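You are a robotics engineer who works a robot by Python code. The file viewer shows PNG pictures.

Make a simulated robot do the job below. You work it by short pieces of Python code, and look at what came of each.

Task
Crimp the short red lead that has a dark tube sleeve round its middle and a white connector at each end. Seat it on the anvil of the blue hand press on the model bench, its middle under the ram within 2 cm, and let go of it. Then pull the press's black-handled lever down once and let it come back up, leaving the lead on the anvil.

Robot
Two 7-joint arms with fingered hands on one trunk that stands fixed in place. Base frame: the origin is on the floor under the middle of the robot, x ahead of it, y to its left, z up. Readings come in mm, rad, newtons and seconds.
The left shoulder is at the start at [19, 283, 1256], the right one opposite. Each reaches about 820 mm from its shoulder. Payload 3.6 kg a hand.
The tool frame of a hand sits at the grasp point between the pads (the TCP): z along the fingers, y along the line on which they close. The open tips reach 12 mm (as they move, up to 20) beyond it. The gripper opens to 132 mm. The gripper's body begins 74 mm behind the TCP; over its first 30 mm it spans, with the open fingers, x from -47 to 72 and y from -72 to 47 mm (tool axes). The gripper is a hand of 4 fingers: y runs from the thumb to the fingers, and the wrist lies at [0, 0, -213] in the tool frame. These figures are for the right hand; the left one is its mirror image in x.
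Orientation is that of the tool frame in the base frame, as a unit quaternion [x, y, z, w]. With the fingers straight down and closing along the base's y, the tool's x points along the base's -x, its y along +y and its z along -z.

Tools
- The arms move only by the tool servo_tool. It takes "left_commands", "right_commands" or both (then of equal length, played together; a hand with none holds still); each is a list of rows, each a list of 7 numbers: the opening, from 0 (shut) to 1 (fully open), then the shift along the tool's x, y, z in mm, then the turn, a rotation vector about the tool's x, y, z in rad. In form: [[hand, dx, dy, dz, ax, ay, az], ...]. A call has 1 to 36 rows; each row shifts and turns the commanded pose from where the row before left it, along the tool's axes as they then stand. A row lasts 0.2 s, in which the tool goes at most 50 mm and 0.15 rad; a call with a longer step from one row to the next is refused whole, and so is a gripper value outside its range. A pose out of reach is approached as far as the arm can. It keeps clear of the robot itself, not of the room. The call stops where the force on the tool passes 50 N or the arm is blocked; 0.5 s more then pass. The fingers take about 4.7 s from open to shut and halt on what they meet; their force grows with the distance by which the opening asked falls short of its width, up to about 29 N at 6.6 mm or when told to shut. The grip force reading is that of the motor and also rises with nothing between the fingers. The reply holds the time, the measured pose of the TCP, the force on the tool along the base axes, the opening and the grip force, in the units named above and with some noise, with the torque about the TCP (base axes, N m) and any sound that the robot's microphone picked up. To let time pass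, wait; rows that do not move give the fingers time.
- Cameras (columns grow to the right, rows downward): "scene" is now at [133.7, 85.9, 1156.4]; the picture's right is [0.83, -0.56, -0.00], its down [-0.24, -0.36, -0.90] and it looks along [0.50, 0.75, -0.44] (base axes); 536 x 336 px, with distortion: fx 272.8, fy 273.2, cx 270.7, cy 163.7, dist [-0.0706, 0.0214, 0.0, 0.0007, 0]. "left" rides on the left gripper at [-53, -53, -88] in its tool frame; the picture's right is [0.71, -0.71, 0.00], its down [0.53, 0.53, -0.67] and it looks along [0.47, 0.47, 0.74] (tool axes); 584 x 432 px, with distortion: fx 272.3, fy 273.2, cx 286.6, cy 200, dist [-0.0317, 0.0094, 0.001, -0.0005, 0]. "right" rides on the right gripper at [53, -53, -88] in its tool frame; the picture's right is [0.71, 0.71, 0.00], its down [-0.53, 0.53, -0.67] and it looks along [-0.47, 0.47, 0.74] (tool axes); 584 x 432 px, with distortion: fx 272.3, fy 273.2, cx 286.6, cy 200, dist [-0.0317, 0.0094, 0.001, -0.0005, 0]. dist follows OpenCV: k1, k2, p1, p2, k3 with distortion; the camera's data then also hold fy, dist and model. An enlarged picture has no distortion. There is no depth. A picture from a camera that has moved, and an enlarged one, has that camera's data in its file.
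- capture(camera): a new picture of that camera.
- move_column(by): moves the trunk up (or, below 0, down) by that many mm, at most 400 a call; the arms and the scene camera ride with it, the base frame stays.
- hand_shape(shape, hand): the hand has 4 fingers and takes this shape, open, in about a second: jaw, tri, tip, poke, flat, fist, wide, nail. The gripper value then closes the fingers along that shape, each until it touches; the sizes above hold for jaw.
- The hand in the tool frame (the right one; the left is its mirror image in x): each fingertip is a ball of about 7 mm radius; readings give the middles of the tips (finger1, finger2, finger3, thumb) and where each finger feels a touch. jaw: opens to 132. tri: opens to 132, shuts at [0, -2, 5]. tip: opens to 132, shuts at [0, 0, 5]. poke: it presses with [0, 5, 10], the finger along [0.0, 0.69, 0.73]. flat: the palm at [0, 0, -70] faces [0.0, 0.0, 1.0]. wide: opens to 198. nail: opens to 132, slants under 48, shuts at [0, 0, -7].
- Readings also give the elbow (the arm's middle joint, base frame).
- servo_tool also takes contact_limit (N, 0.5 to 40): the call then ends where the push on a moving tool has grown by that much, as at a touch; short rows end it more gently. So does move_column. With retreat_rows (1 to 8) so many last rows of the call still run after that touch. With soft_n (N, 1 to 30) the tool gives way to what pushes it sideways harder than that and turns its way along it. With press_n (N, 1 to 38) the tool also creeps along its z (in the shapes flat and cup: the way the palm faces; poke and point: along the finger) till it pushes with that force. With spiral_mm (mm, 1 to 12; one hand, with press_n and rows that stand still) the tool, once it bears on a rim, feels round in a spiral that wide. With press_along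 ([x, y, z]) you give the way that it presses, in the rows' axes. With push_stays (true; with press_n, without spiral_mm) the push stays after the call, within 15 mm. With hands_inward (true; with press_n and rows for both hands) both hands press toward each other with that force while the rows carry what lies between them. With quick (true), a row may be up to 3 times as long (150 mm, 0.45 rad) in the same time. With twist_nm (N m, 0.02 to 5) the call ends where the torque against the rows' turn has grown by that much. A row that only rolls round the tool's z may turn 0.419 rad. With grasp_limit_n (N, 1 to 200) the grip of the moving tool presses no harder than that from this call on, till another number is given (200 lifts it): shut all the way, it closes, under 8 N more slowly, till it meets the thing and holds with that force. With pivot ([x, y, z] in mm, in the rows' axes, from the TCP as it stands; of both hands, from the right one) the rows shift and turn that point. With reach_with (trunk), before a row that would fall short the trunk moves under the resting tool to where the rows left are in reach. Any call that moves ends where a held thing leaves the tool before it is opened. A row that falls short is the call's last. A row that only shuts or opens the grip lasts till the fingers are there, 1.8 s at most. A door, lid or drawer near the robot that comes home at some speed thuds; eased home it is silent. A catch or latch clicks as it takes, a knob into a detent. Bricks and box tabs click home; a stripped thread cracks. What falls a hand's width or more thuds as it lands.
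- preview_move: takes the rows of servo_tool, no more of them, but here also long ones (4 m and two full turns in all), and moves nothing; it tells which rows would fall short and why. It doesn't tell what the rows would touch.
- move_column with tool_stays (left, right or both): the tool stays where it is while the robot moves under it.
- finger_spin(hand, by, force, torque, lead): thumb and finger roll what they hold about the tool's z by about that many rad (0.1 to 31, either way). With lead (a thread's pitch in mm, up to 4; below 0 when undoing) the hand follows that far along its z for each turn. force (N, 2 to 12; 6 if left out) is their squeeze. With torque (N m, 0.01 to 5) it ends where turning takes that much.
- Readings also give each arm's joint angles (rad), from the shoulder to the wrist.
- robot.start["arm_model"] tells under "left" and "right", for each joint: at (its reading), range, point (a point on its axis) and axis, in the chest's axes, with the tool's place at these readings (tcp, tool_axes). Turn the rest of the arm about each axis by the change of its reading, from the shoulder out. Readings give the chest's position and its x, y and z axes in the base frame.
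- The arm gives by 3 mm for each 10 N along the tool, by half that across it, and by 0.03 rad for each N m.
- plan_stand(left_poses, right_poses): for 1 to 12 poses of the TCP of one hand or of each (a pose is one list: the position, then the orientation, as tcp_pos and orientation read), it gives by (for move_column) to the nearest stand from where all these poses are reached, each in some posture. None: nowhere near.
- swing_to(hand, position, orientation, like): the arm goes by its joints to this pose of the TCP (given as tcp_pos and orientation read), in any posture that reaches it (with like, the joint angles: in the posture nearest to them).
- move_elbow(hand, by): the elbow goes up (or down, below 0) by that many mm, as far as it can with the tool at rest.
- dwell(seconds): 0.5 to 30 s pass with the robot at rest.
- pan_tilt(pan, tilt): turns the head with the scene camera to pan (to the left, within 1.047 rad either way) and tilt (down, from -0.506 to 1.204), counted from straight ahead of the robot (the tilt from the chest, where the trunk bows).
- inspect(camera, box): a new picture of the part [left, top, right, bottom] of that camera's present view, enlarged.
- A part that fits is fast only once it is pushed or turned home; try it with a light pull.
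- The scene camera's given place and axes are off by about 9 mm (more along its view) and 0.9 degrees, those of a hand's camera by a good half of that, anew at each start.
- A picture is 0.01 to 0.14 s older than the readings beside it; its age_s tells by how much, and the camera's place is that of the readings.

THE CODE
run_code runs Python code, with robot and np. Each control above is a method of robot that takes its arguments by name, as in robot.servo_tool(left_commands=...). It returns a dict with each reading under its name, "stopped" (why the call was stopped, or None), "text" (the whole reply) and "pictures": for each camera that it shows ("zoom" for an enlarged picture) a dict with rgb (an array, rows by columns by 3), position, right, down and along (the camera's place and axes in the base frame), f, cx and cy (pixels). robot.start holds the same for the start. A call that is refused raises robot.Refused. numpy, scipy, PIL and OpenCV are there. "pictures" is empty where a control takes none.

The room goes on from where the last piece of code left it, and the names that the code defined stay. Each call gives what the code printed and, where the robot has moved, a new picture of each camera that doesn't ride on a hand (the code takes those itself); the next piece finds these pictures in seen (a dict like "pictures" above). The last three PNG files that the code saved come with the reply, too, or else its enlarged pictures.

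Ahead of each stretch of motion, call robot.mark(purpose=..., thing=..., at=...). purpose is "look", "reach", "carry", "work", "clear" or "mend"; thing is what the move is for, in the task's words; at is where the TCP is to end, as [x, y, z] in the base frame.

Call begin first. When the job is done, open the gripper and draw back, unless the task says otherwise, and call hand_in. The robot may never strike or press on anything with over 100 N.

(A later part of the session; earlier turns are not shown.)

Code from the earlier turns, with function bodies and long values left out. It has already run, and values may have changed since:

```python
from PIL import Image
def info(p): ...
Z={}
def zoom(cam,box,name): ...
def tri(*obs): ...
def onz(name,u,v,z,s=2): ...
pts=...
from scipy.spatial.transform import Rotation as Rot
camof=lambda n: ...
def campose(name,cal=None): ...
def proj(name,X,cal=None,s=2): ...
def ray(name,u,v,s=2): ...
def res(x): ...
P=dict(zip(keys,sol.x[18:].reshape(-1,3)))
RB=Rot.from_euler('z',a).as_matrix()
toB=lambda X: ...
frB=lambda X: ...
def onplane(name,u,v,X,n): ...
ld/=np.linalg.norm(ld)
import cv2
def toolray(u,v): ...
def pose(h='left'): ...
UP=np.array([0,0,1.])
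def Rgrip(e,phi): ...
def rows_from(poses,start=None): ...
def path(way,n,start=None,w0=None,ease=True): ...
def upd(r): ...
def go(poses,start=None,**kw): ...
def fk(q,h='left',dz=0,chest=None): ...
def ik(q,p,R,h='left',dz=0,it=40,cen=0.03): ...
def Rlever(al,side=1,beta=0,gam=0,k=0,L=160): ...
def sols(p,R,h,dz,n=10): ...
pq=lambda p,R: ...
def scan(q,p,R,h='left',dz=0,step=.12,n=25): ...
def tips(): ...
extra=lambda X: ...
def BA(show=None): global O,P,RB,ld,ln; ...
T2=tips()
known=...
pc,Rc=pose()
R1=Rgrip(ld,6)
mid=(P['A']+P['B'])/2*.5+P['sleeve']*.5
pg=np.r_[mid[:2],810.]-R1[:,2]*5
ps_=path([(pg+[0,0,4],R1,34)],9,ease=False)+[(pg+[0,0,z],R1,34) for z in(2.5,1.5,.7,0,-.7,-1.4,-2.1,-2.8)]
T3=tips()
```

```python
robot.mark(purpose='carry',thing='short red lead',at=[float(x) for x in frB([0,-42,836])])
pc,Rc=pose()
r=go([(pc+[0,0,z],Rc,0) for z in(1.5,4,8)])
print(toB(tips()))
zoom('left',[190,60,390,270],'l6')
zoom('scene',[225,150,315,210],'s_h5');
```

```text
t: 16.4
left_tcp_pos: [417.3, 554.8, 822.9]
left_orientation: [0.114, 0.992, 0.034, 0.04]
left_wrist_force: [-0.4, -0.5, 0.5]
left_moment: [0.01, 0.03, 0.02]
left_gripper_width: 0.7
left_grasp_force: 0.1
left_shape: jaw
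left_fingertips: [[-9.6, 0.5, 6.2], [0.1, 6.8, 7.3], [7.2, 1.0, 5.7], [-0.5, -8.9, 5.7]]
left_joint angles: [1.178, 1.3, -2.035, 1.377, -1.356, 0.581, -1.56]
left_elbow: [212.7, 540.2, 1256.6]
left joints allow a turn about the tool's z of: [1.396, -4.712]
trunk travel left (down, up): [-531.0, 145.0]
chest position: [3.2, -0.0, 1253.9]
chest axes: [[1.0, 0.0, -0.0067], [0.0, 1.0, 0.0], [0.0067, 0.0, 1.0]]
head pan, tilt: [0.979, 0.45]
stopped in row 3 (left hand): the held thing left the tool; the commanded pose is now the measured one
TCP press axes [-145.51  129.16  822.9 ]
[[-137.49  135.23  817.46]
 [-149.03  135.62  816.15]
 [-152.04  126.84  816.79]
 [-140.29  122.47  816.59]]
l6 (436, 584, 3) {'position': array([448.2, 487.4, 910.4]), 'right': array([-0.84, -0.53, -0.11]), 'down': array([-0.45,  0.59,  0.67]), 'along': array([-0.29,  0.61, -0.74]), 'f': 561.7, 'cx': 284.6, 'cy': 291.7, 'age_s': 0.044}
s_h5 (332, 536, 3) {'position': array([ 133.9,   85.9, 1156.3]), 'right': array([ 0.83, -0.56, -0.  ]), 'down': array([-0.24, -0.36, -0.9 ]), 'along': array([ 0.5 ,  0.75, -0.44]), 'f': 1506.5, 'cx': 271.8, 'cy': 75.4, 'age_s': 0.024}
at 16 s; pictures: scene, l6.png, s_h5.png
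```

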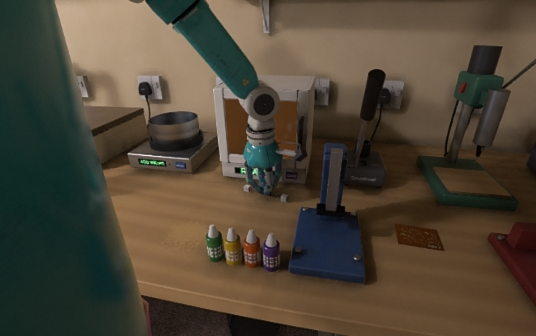

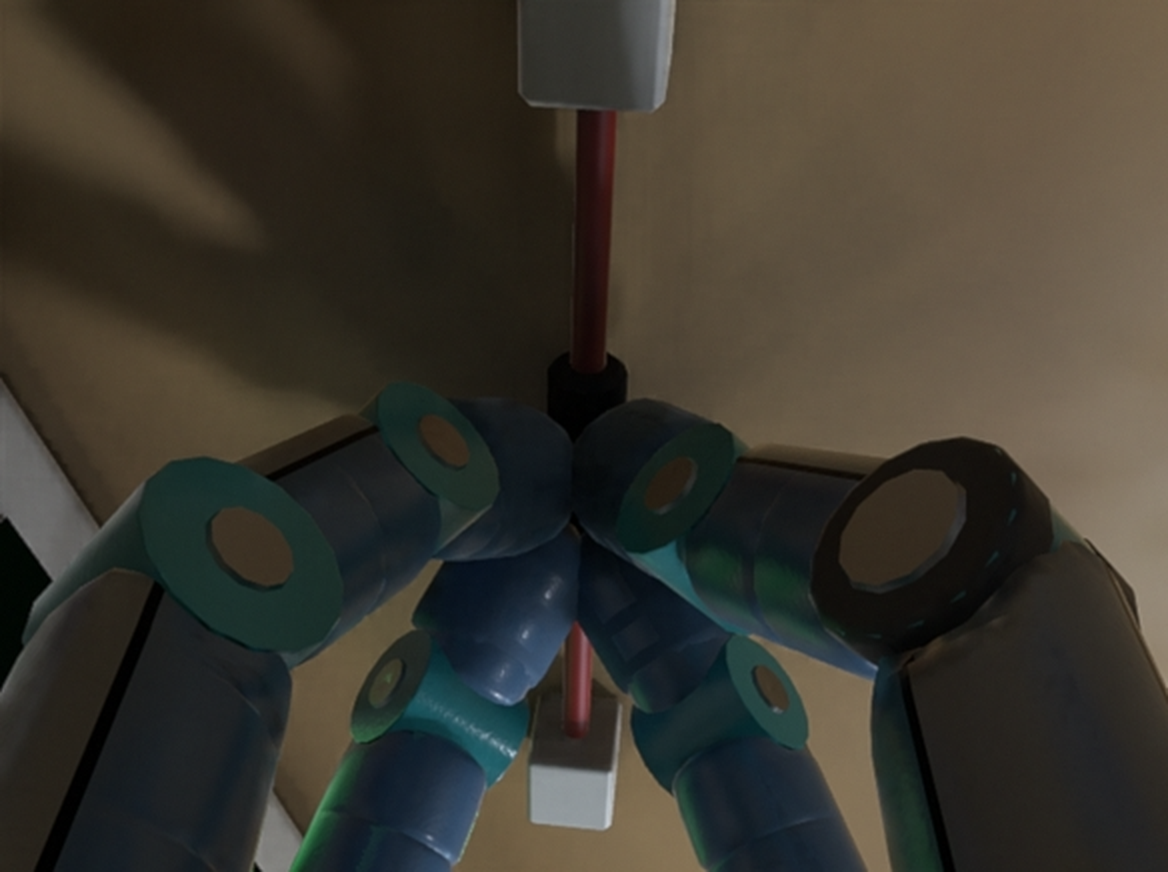

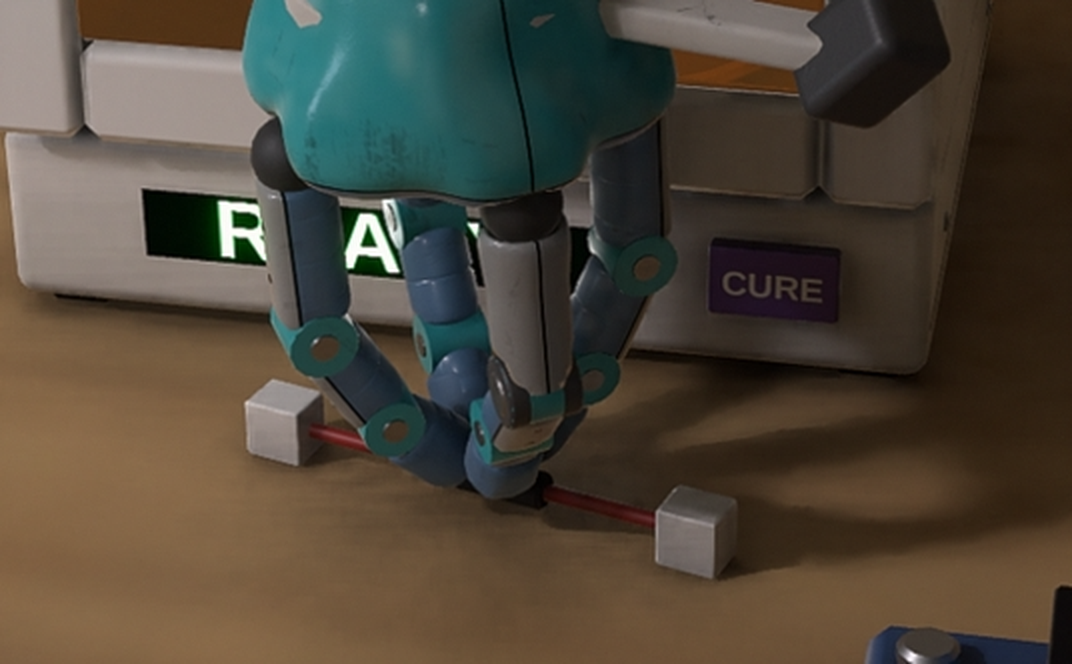

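```python
ZT=814.2
print('before',toB(onz('s_h3',704,503,ZT)),toB(onz('s_lead',717,362,ZT)),toB(onz('s_lead',270,252,ZT)))
dA=P['A']-onz('s_lead',717,362,ZT);dB=P['B']-onz('s_lead',270,252,ZT)
A=onz('s_h5',697,506,ZT)+dA;B=onz('s_h5',285,397,ZT)+dB;print(toB(A),toB(B),toB(onz('l6',571,799,ZT)))
def Rh(yaw,phi=0): return Rgrip(Rot.from_euler('z',yaw,degrees=True).apply(RB[:,0]),phi)
m=toB((A+B)/2);yw=np.degrees(np.arctan2(*(toB(A)-toB(B))[[1,0]]));print(m,yw)
pc,Rc=pose()
pd=frB([m[0],m[1]-1,814.6]);Rd=Rh(yw,5)
ps_=[(pc,Rc,22)]+path([(pd,Rd,22)],3)+path([(frB([m[0],m[1]-16,813.9]),Rh(yw+3,0),22),(frB([-147,65,813.9]),Rh(20,0),22)],10,start=(pd,Rd))
print(robot.preview_move(left_commands=rows_from(ps_))['text'])
robot.mark(purpose='mend',thing='short red lead',at=[float(x) for x in ps_[-1][0]])
r=go(ps_)
print(toB(tips()))
r=robot.capture(camera='left');Image.fromarray(r['pictures']['left']['rgb']).resize((1168,864),Image.LANCZOS).save('left.png')
zoom('scene',[210,170,310,232],'s_h6');
zoom('right',[365,130,445,190],'r_h6');
```

```text
before [-98.49 119.17 814.2 ] [-98.35 118.87 814.2 ] [-194.64  142.19  814.2 ]
[-99.98 116.58 814.88] [-195.66  142.15  814.95] [-195.62  143.74  814.2 ]
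[-147.82  129.36  814.91] -14.959189929404648
every row is in reach
left fingertips at the last pose, as now bent (base frame): [[379.0, 515.0, 808.0], [368.0, 518.0, 807.0], [363.0, 509.0, 808.0], [374.0, 503.0, 808.0]]
t: 20.1
left_tcp_pos: [370.4, 510.3, 814.4]
left_orientation: [-0.174, 0.985, -0.001, -0.002]
left_wrist_force: [0.0, -0.1, -0.4]
left_moment: [-0.02, 0.05, 0.01]
left_gripper_width: 21.0
left_grasp_force: 0.1
left_shape: jaw
left_fingertips: [[-18.4, 0.1, 4.6], [-0.2, 16.8, 4.6], [18.6, -0.1, 4.4], [0.3, -16.6, 6.0]]
left_joint angles: [1.223, 1.316, -2.119, 1.553, -1.396, 0.578, -0.857]
left_elbow: [204.2, 541.9, 1264.5]
left joints allow a turn about the tool's z of: [2.094, -4.014]
trunk travel left (down, up): [-531.0, 145.0]
chest position: [3.2, -0.0, 1253.9]
chest axes: [[1.0, 0.0, -0.0068], [0.0, 1.0, -0.0001], [0.0068, 0.0001, 1.0]]
head pan, tilt: [0.979, 0.45]
TCP press axes [-147.43   64.54  814.4 ]
[[-139.7    81.21  809.72]
 [-162.56   71.84  809.78]
 [-155.25   47.64  810.08]
 [-132.54   57.18  808.42]]
s_h6 (332, 536, 3) {'position': array([ 133.9,   85.9, 1156.3]), 'right': array([ 0.83, -0.56, -0.  ]), 'down': array([-0.24, -0.36, -0.9 ]), 'along': array([ 0.5 ,  0.75, -0.44]), 'f': 1449.0, 'cx': 325.6, 'cy': -33.4, 'age_s': 0.026}
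r_h6 (436, 584, 3) {'position': array([ 298.7,   -5.2, 1423. ]), 'right': array([-0.71,  0.71,  0.  ]), 'down': array([0.53, 0.53, 0.67]), 'along': array([ 0.47,  0.47, -0.74]), 'f': 1944.0, 'cx': -561.5, 'cy': 506.6, 'age_s': 0.03}
at 20 s; pictures: scene, left.png, s_h6.png, r_h6.png
```

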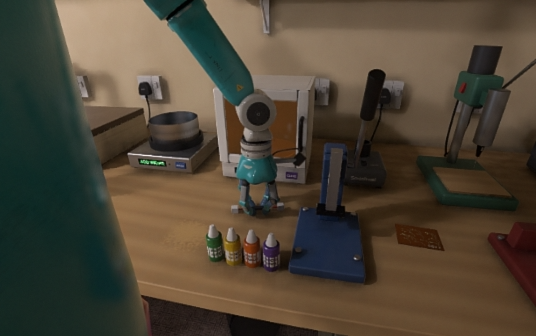

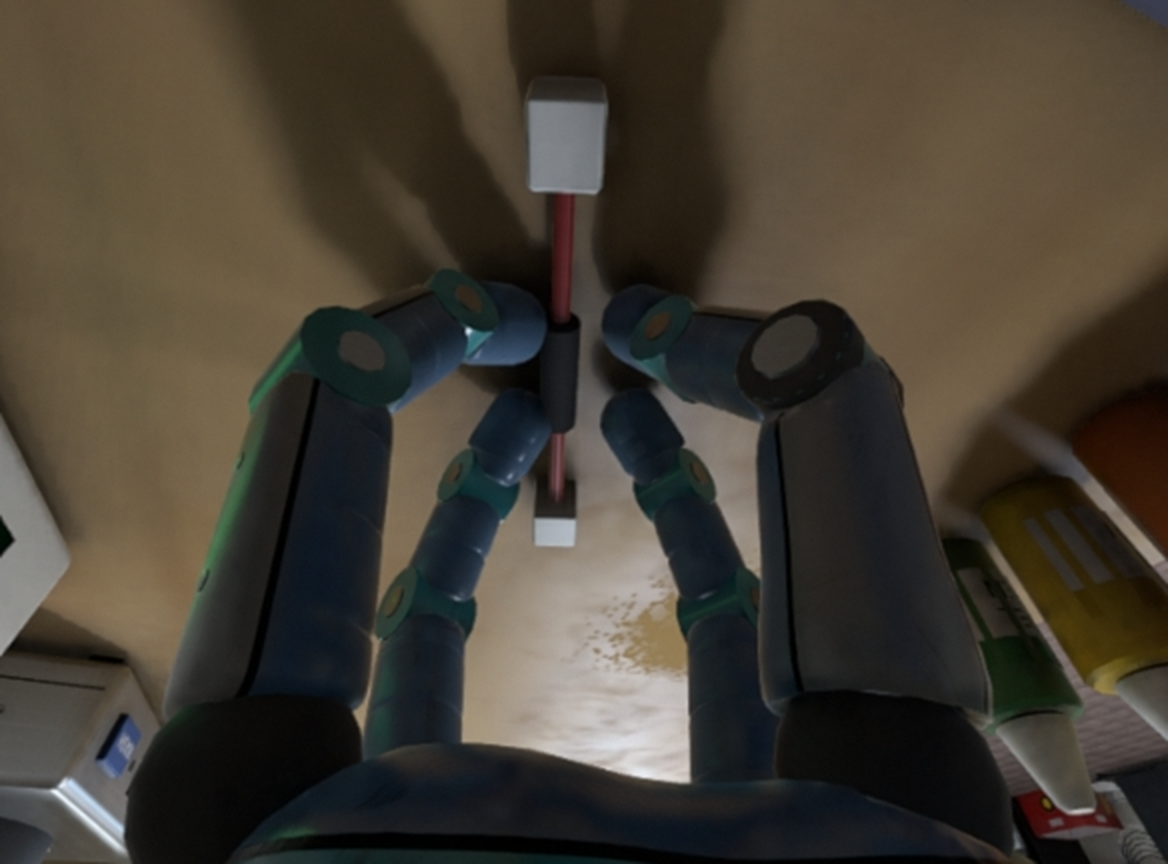

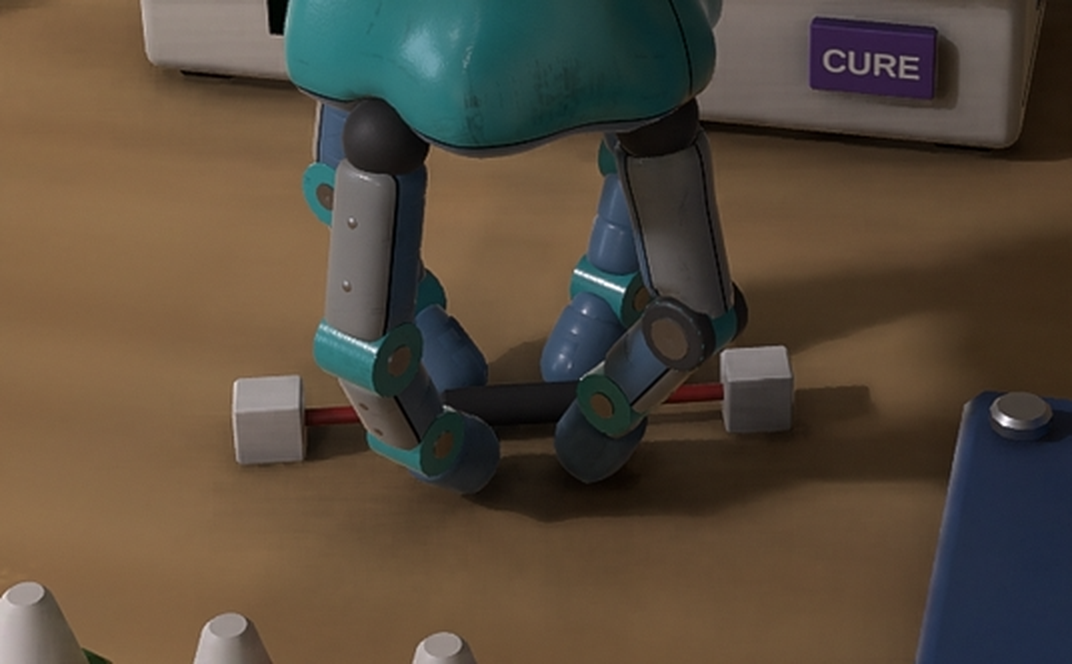

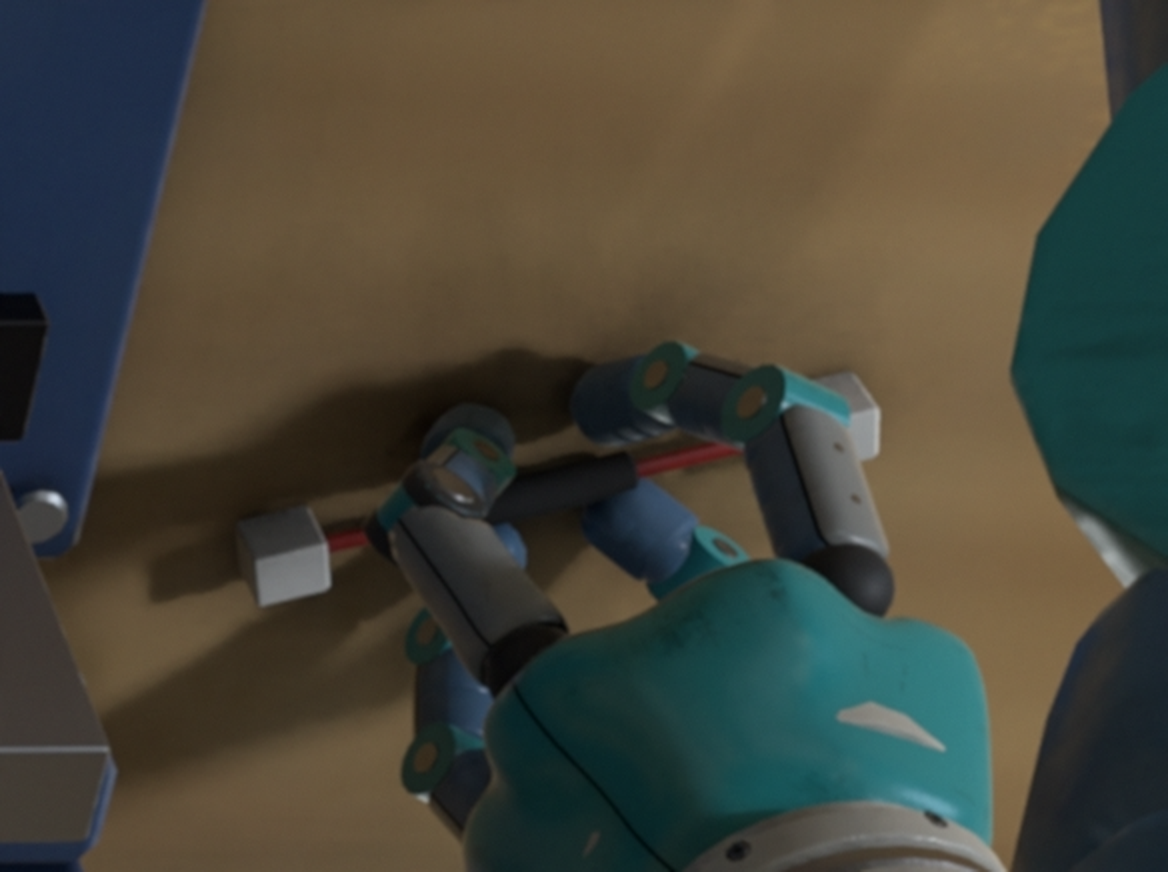

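```python
zoom('left',[200,20,370,290],'l7')
A=onz('s_h6',756,362,ZT)+dA;B=onz('s_h6',268,393,ZT)+dB;print(toB(A),toB(B),np.linalg.norm(A-B),proj('l7',np.array([A,B])))
# hand-camera check from the plain picture
Z['lfull']=dict(r_:=robot.capture(camera='left')['pictures']['left'])
def und(u,v):
    K=np.array([[272.3,0,286.6],[0,273.2,200],[0,0,1]]);x,y=cv2.undistortPoints(np.array([[[(u+.5)/2-.5,(v+.5)/2-.5]]],float),K,np.array([-0.0317,0.0094,0.001,-0.0005,0]))[0,0]
    return (x*272.3+286.6+.5)*2-.5,(y*272.3+200+.5)*2-.5
for z in(813.5,814.9):print(toB(onz('lfull',*und(566,150),z)),toB(onz('lfull',*und(555,533),z)))
print(tri(('lfull',*und(566,150)),('s_h6',756,362)),tri(('lfull',*und(555,533)),('s_h6',268,393)))
```

```text
l7 (436, 584, 3) {'position': array([438.6, 479.5, 902.4]), 'right': array([-0.42, -0.91,  0.  ]), 'down': array([-0.67,  0.31,  0.67]), 'along': array([-0.61,  0.28, -0.74]), 'f': 435.8, 'cx': 294.3, 'cy': 292.0, 'age_s': 0.045}
[-103.24   82.76  814.88] [-197.6    52.82  814.95] 98.99303938846359 [[580.21 192.57]
 [566.84 801.47]]
[-102.85   83.24  813.5 ] [-198.55   53.9   813.5 ]
[-102.44   83.36  814.9 ] [-196.59   54.5   814.9 ]
(array([415.39, 492.11, 814.57]), array([0.15, 0.15])) (array([327.83, 538.11, 814.37]), array([0.06, 0.06]))
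at 20 s; pictures: l7.png
```

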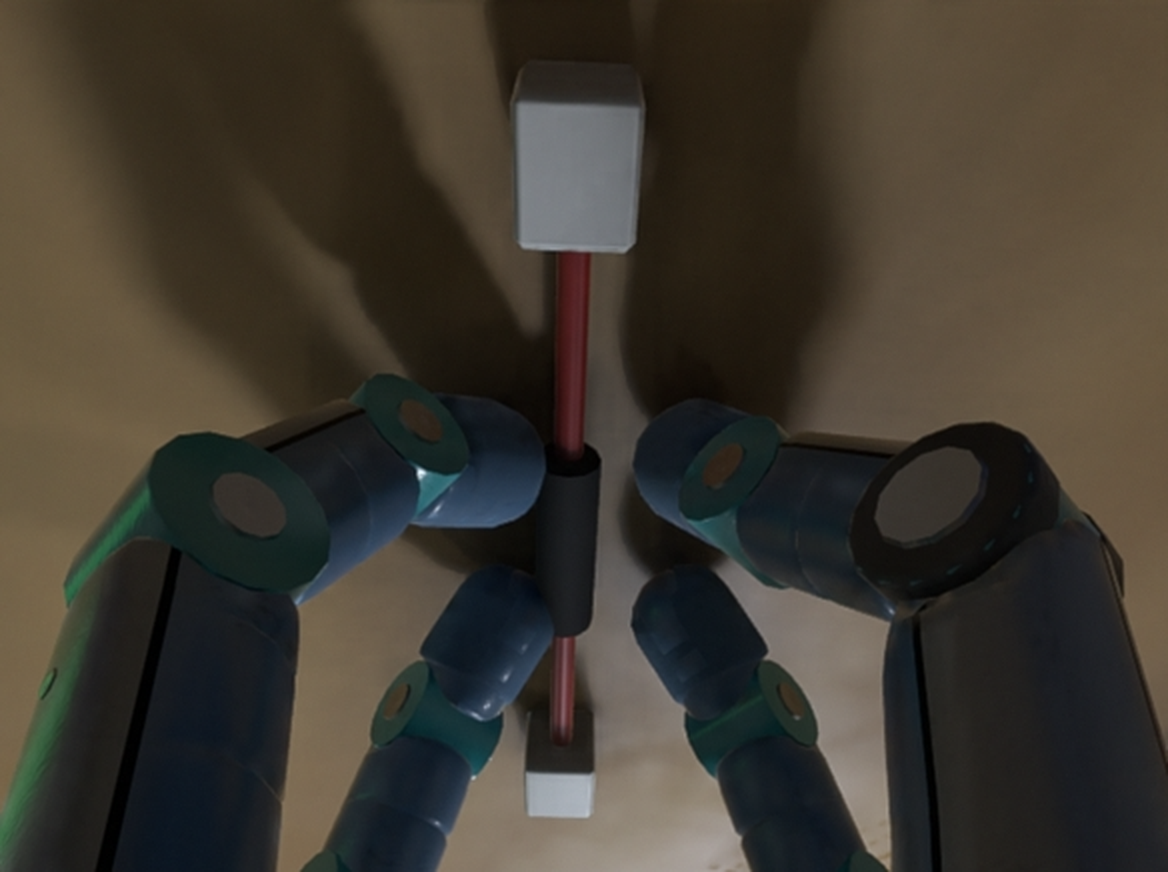

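```python
A=tri(('l7',577,180),('s_h6',756,362))[0];B=tri(('l7',560,795),('s_h6',268,393))[0]
e=A-B;e[2]=0;Ll=np.linalg.norm(e);e/=Ll;yw=np.degrees(np.arctan2(*(toB(A)-toB(B))[[1,0]]));print(A,B,Ll,yw)
def Rc_(yaw,th):
    e=Rot.from_euler('z',yaw,degrees=True).apply(RB[:,0]);return Rot.from_rotvec(np.cross(e,UP)*np.radians(th)).as_matrix()@Rh(yaw+90)
R2=Rc_(yw,2);print(R2[:,2]@e)
pg=np.r_[(B-e*4.5)[:2],808.5]-R2[:,2]*5
pc,Rc=pose()
ps_=[(pc+[0,0,5],Rc,26),(pc+[0,0,13],Rh(24),32)]+path([(pc-e*12+[0,0,21],Rh(42),36),(pg+e*4+[0,0,21],Rc_(yw-12,2),36),(pg+[0,0,14],R2,36)],13,start=(pc+[0,0,13],Rh(24)),ease=False)+[(pg+[0,0,z],R2,36) for z in(7,2.5,0)]
robot.mark(purpose='reach',thing='white connector of the red lead',at=[float(x) for x in pg])
r=go(ps_)
T4=tips();print(pg,toB(T4))
r=robot.capture(camera='left');Image.fromarray(r['pictures']['left']['rgb']).resize((1168,864),Image.LANCZOS).save('left.png')
zoom('left',[220,130,360,240],'l8');print(proj('l8',B),proj('l8',T4))
zoom('scene',[200,170,300,232],'s_h7');
```

```text
[415.46 492.08 814.52] [327.84 538.01 814.31] 98.92709893042567 17.141432862570138
0.034899496702500976
t: 23.9
left_tcp_pos: [323.9, 541.3, 813.3]
left_orientation: [0.805, -0.594, 0.017, -0.005]
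left_wrist_force: [-0.3, 1.4, 1.4]
left_moment: [0.01, -0.01, 0.02]
left_gripper_width: 35.3
left_grasp_force: 0.1
left_shape: jaw
left_fingertips: [[-24.5, 0.0, 5.4], [0.2, 24.4, 4.9], [24.8, -0.4, 4.9], [-0.2, -24.6, 5.8]]
left_touch: [[-24.7, 4.2, 12.6], [-4.1, 22.4, 12.6], -, -]
left_joint angles: [1.159, 1.456, -2.129, 1.644, -1.468, 0.478, 0.63]
left_elbow: [171.3, 565.9, 1278.6]
left joints allow a turn about the tool's z of: [3.665, -2.443]
trunk travel left (down, up): [-531.0, 145.0]
chest position: [3.0, -0.0, 1254.0]
chest axes: [[1.0, 0.0, -0.0066], [0.0, 1.0, -0.0001], [0.0066, 0.0001, 1.0]]
head pan, tilt: [0.979, 0.45]
TCP press axes [-202.27   53.77  813.3 ]
[323.7  540.18 813.5 ] [[-223.71   65.37  807.38]
 [-213.4    32.21  807.72]
 [-180.05   42.53  808.95]
 [-190.71   75.65  808.19]]
l8 (436, 584, 3) {'position': array([354.4, 610.4, 901.4]), 'right': array([ 0.88, -0.47,  0.03]), 'down': array([-0.37, -0.65,  0.66]), 'along': array([-0.29, -0.6 , -0.75]), 'f': 1079.4, 'cx': 278.2, 'cy': 277.9, 'age_s': 0.034}
[720.91 568.03] [[277.75 210.91]
 [336.79 705.79]
 [918.52 702.39]
 [975.87 198.72]]
s_h7 (332, 536, 3) {'position': array([ 133.7,   85.9, 1156.4]), 'right': array([ 0.83, -0.56, -0.  ]), 'down': array([-0.24, -0.36, -0.9 ]), 'along': array([ 0.5 ,  0.75, -0.44]), 'f': 1447.0, 'cx': 379.1, 'cy': -33.4, 'age_s': 0.048}
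at 24 s; pictures: scene, left.png, l8.png, s_h7.png
```

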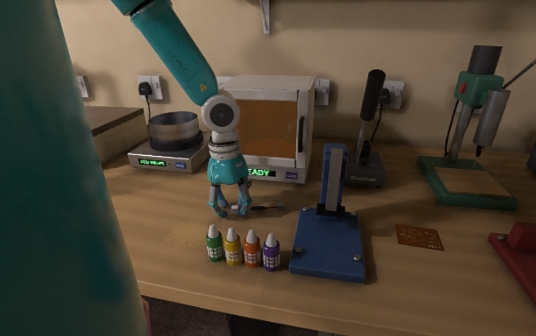

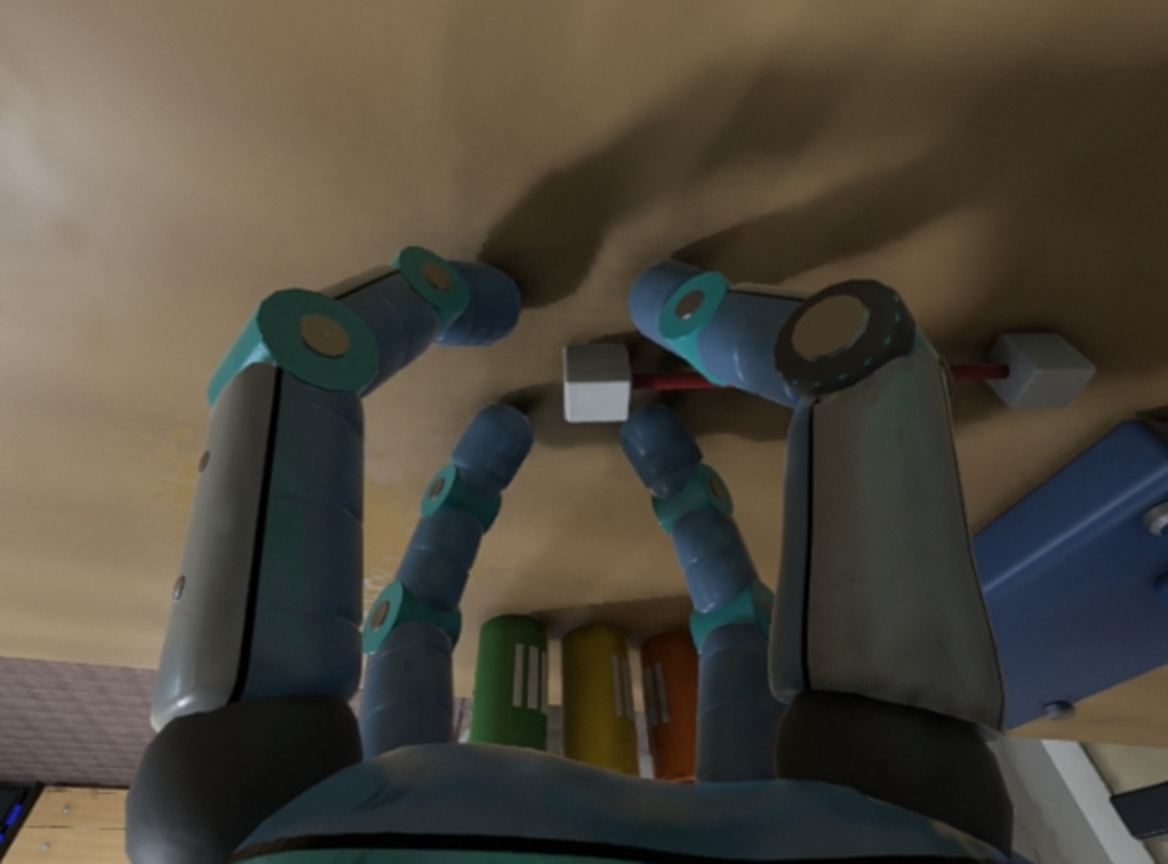

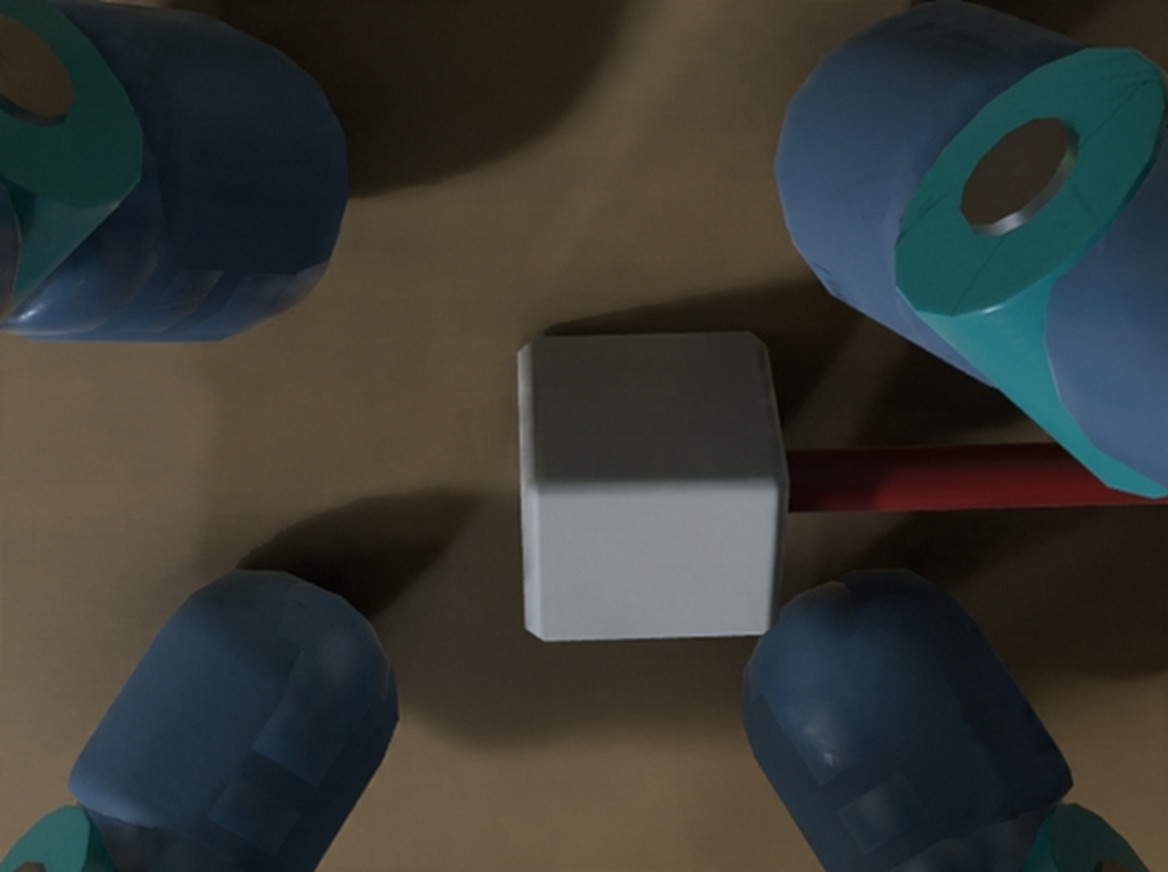

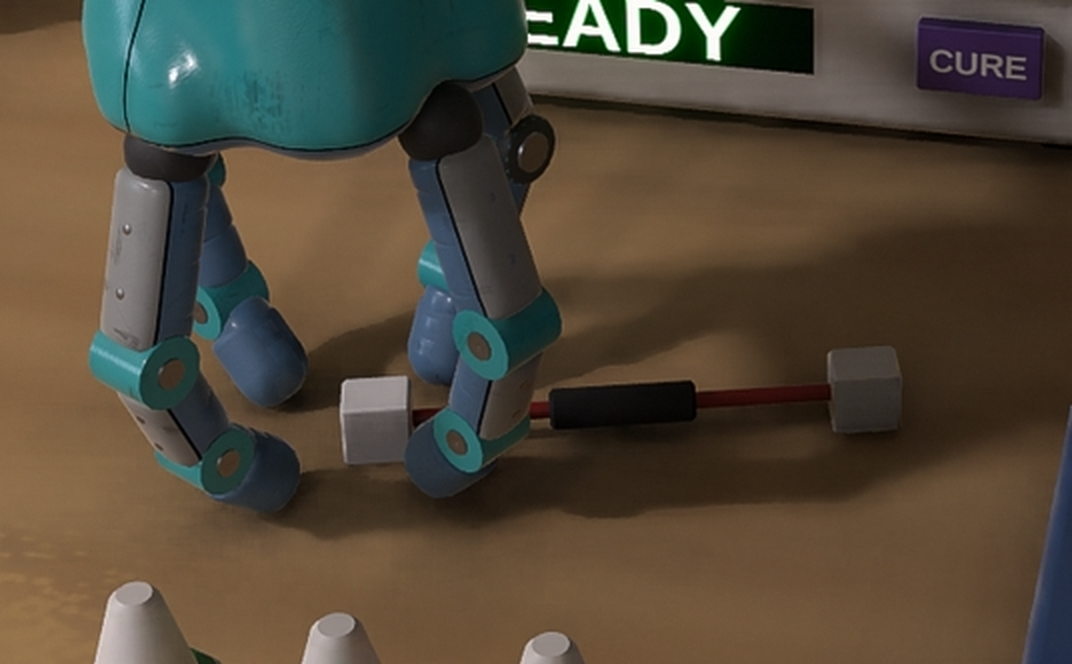

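```python
r=upd(robot.servo_tool(left_commands=[[0,0,0,0,0,0,0],[0,0,0,0,0,0,0],[0,0,0,0,0,0,0]],grasp_limit_n=5))
zoom('left',[220,130,360,240],'l9')
zoom('scene',[200,170,300,232],'s_h8');
```

```text
t: 26.1
left_tcp_pos: [322.8, 540.6, 812.4]
left_orientation: [0.804, -0.594, 0.017, -0.005]
left_wrist_force: [-0.9, -0.7, 0.0]
left_mean force: [-0.03, 0.16, 1.1]
left_moment: [0.0, -0.02, -0.05]
left_gripper_width: 15.0
left_grasp_force: 5.0
left_shape: jaw
left_fingertips: [[-8.0, 0.3, 4.8], [0.4, 10.4, 4.0], [17.0, -0.1, 4.9], [-0.2, -13.2, 5.2]]
left_touch: [[-2.3, -1.2, 5.0], [-1.2, 5.3, 4.1], [13.4, -0.8, 4.6], [2.0, -10.0, 4.2]]
left_joint angles: [1.159, 1.454, -2.129, 1.644, -1.468, 0.478, 0.63]
left_elbow: [171.3, 565.9, 1278.6]
left joints allow a turn about the tool's z of: [3.665, -2.443]
trunk travel left (down, up): [-531.0, 145.0]
chest position: [3.2, -0.0, 1254.0]
chest axes: [[1.0, 0.0, -0.0067], [0.0, 1.0, -0.0001], [0.0067, 0.0001, 1.0]]
head pan, tilt: [0.979, 0.45]
TCP press axes [-202.56   52.49  812.4 ]
l9 (436, 584, 3) {'position': array([355.1, 609.3, 901.2]), 'right': array([ 0.88, -0.47,  0.03]), 'down': array([-0.37, -0.65,  0.67]), 'along': array([-0.29, -0.6 , -0.74]), 'f': 1079.4, 'cx': 278.2, 'cy': 277.9, 'age_s': 0.035}
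s_h8 (332, 536, 3) {'position': array([ 133.9,   86. , 1156.4]), 'right': array([ 0.83, -0.56, -0.  ]), 'down': array([-0.24, -0.36, -0.9 ]), 'along': array([ 0.5 ,  0.75, -0.44]), 'f': 1447.0, 'cx': 379.1, 'cy': -33.4, 'age_s': 0.048}
at 26 s; pictures: scene, l9.png, s_h8.png
```

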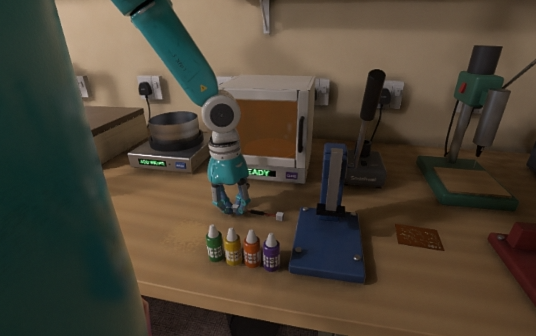

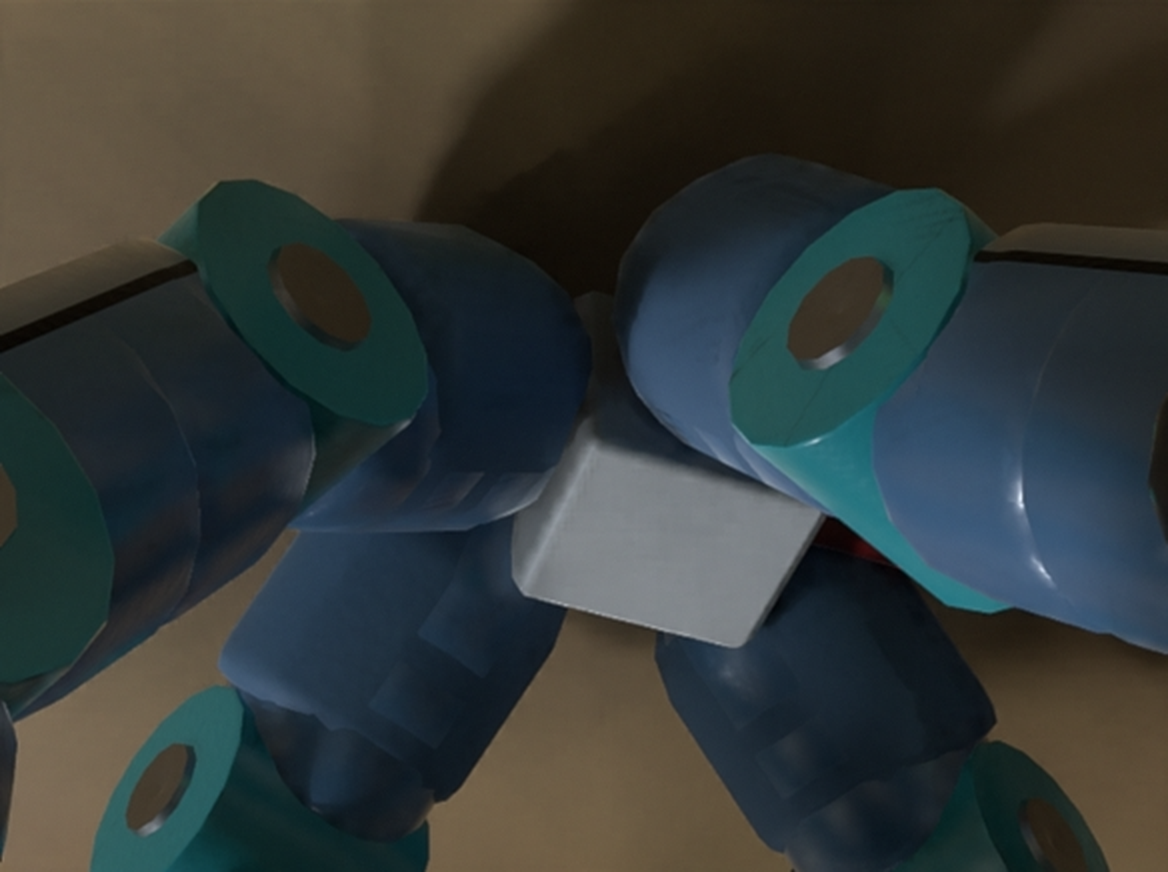

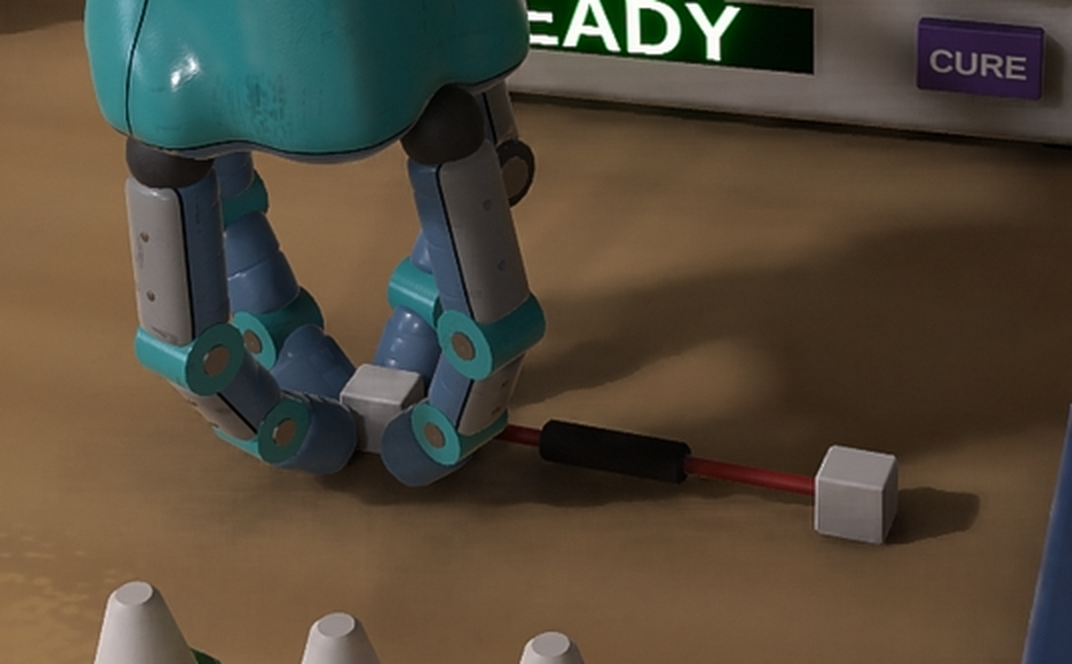

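```python
A=onz('s_h8',858,465,814.4);B=onz('s_h8',381,385,814.4);print(toB(A),toB(B),np.linalg.norm(A-B))
robot.mark(purpose='carry',thing='short red lead',at=[float(x) for x in frB([-52,-20,835])])
pc,Rc=pose();print('in tool',(A-pc)@Rc,(B-pc)@Rc)
r=go([(pc+[0,0,z],Rc,0) for z in(1.5,4.5,9)])
zoom('left',[220,130,360,240],'l10')
zoom('scene',[200,170,300,232],'s_h9')
r=robot.capture(camera='left');Z['lf2']=r['pictures']['left'];Image.fromarray(r['pictures']['left']['rgb']).resize((1168,864),Image.LANCZOS).save('left.png')
print(proj('s_h9',A+[0,0,9]),proj('s_h9',B+[0,0,9]))
```

```text
[-97.8   49.28 814.4 ] [-197.01   57.01  814.4 ] 99.5147065855623
in tool [ 93.92 -46.54   1.33] [ 2.8  -6.65 -1.75]
t: 27.2
left_tcp_pos: [323.9, 541.5, 821.5]
left_orientation: [0.805, -0.593, 0.018, -0.004]
left_wrist_force: [0.4, 0.1, -0.1]
left_moment: [-0.03, -0.02, 0.0]
left_gripper_width: 14.9
left_grasp_force: 4.8
left_shape: jaw
left_fingertips: [[-7.5, -0.6, 4.0], [-0.5, 9.7, 3.7], [17.0, -0.1, 4.9], [-0.2, -13.2, 5.2]]
left_touch: [[-2.9, -1.0, 5.3], [-0.7, 5.4, 3.5], [12.8, -1.2, 4.5], [2.1, -9.0, 4.1]]
left_joint angles: [1.178, 1.477, -2.128, 1.667, -1.475, 0.497, 0.632]
left_elbow: [166.4, 566.2, 1284.1]
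left joints allow a turn about the tool's z of: [3.665, -2.443]
trunk travel left (down, up): [-531.0, 145.0]
chest position: [3.1, -0.0, 1254.0]
chest axes: [[1.0, 0.0, -0.0066], [0.0, 1.0, -0.0001], [0.0066, 0.0001, 1.0]]
head pan, tilt: [0.979, 0.45]
TCP press axes [-202.41   53.91  821.5 ]
l10 (436, 584, 3) {'position': array([355.6, 609.7, 910.1]), 'right': array([ 0.88, -0.47,  0.04]), 'down': array([-0.37, -0.65,  0.67]), 'along': array([-0.29, -0.6 , -0.75]), 'f': 1079.4, 'cx': 278.2, 'cy': 277.9, 'age_s': 0.052}
s_h9 (332, 536, 3) {'position': array([ 133.8,   85.9, 1156.4]), 'right': array([ 0.83, -0.56, -0.  ]), 'down': array([-0.24, -0.36, -0.9 ]), 'along': array([ 0.5 ,  0.75, -0.44]), 'f': 1447.0, 'cx': 379.1, 'cy': -33.4, 'age_s': 0.032}
[858.35 426.51] [378.23 347.67]
at 27 s; pictures: scene, l10.png, s_h9.png, left.png
```

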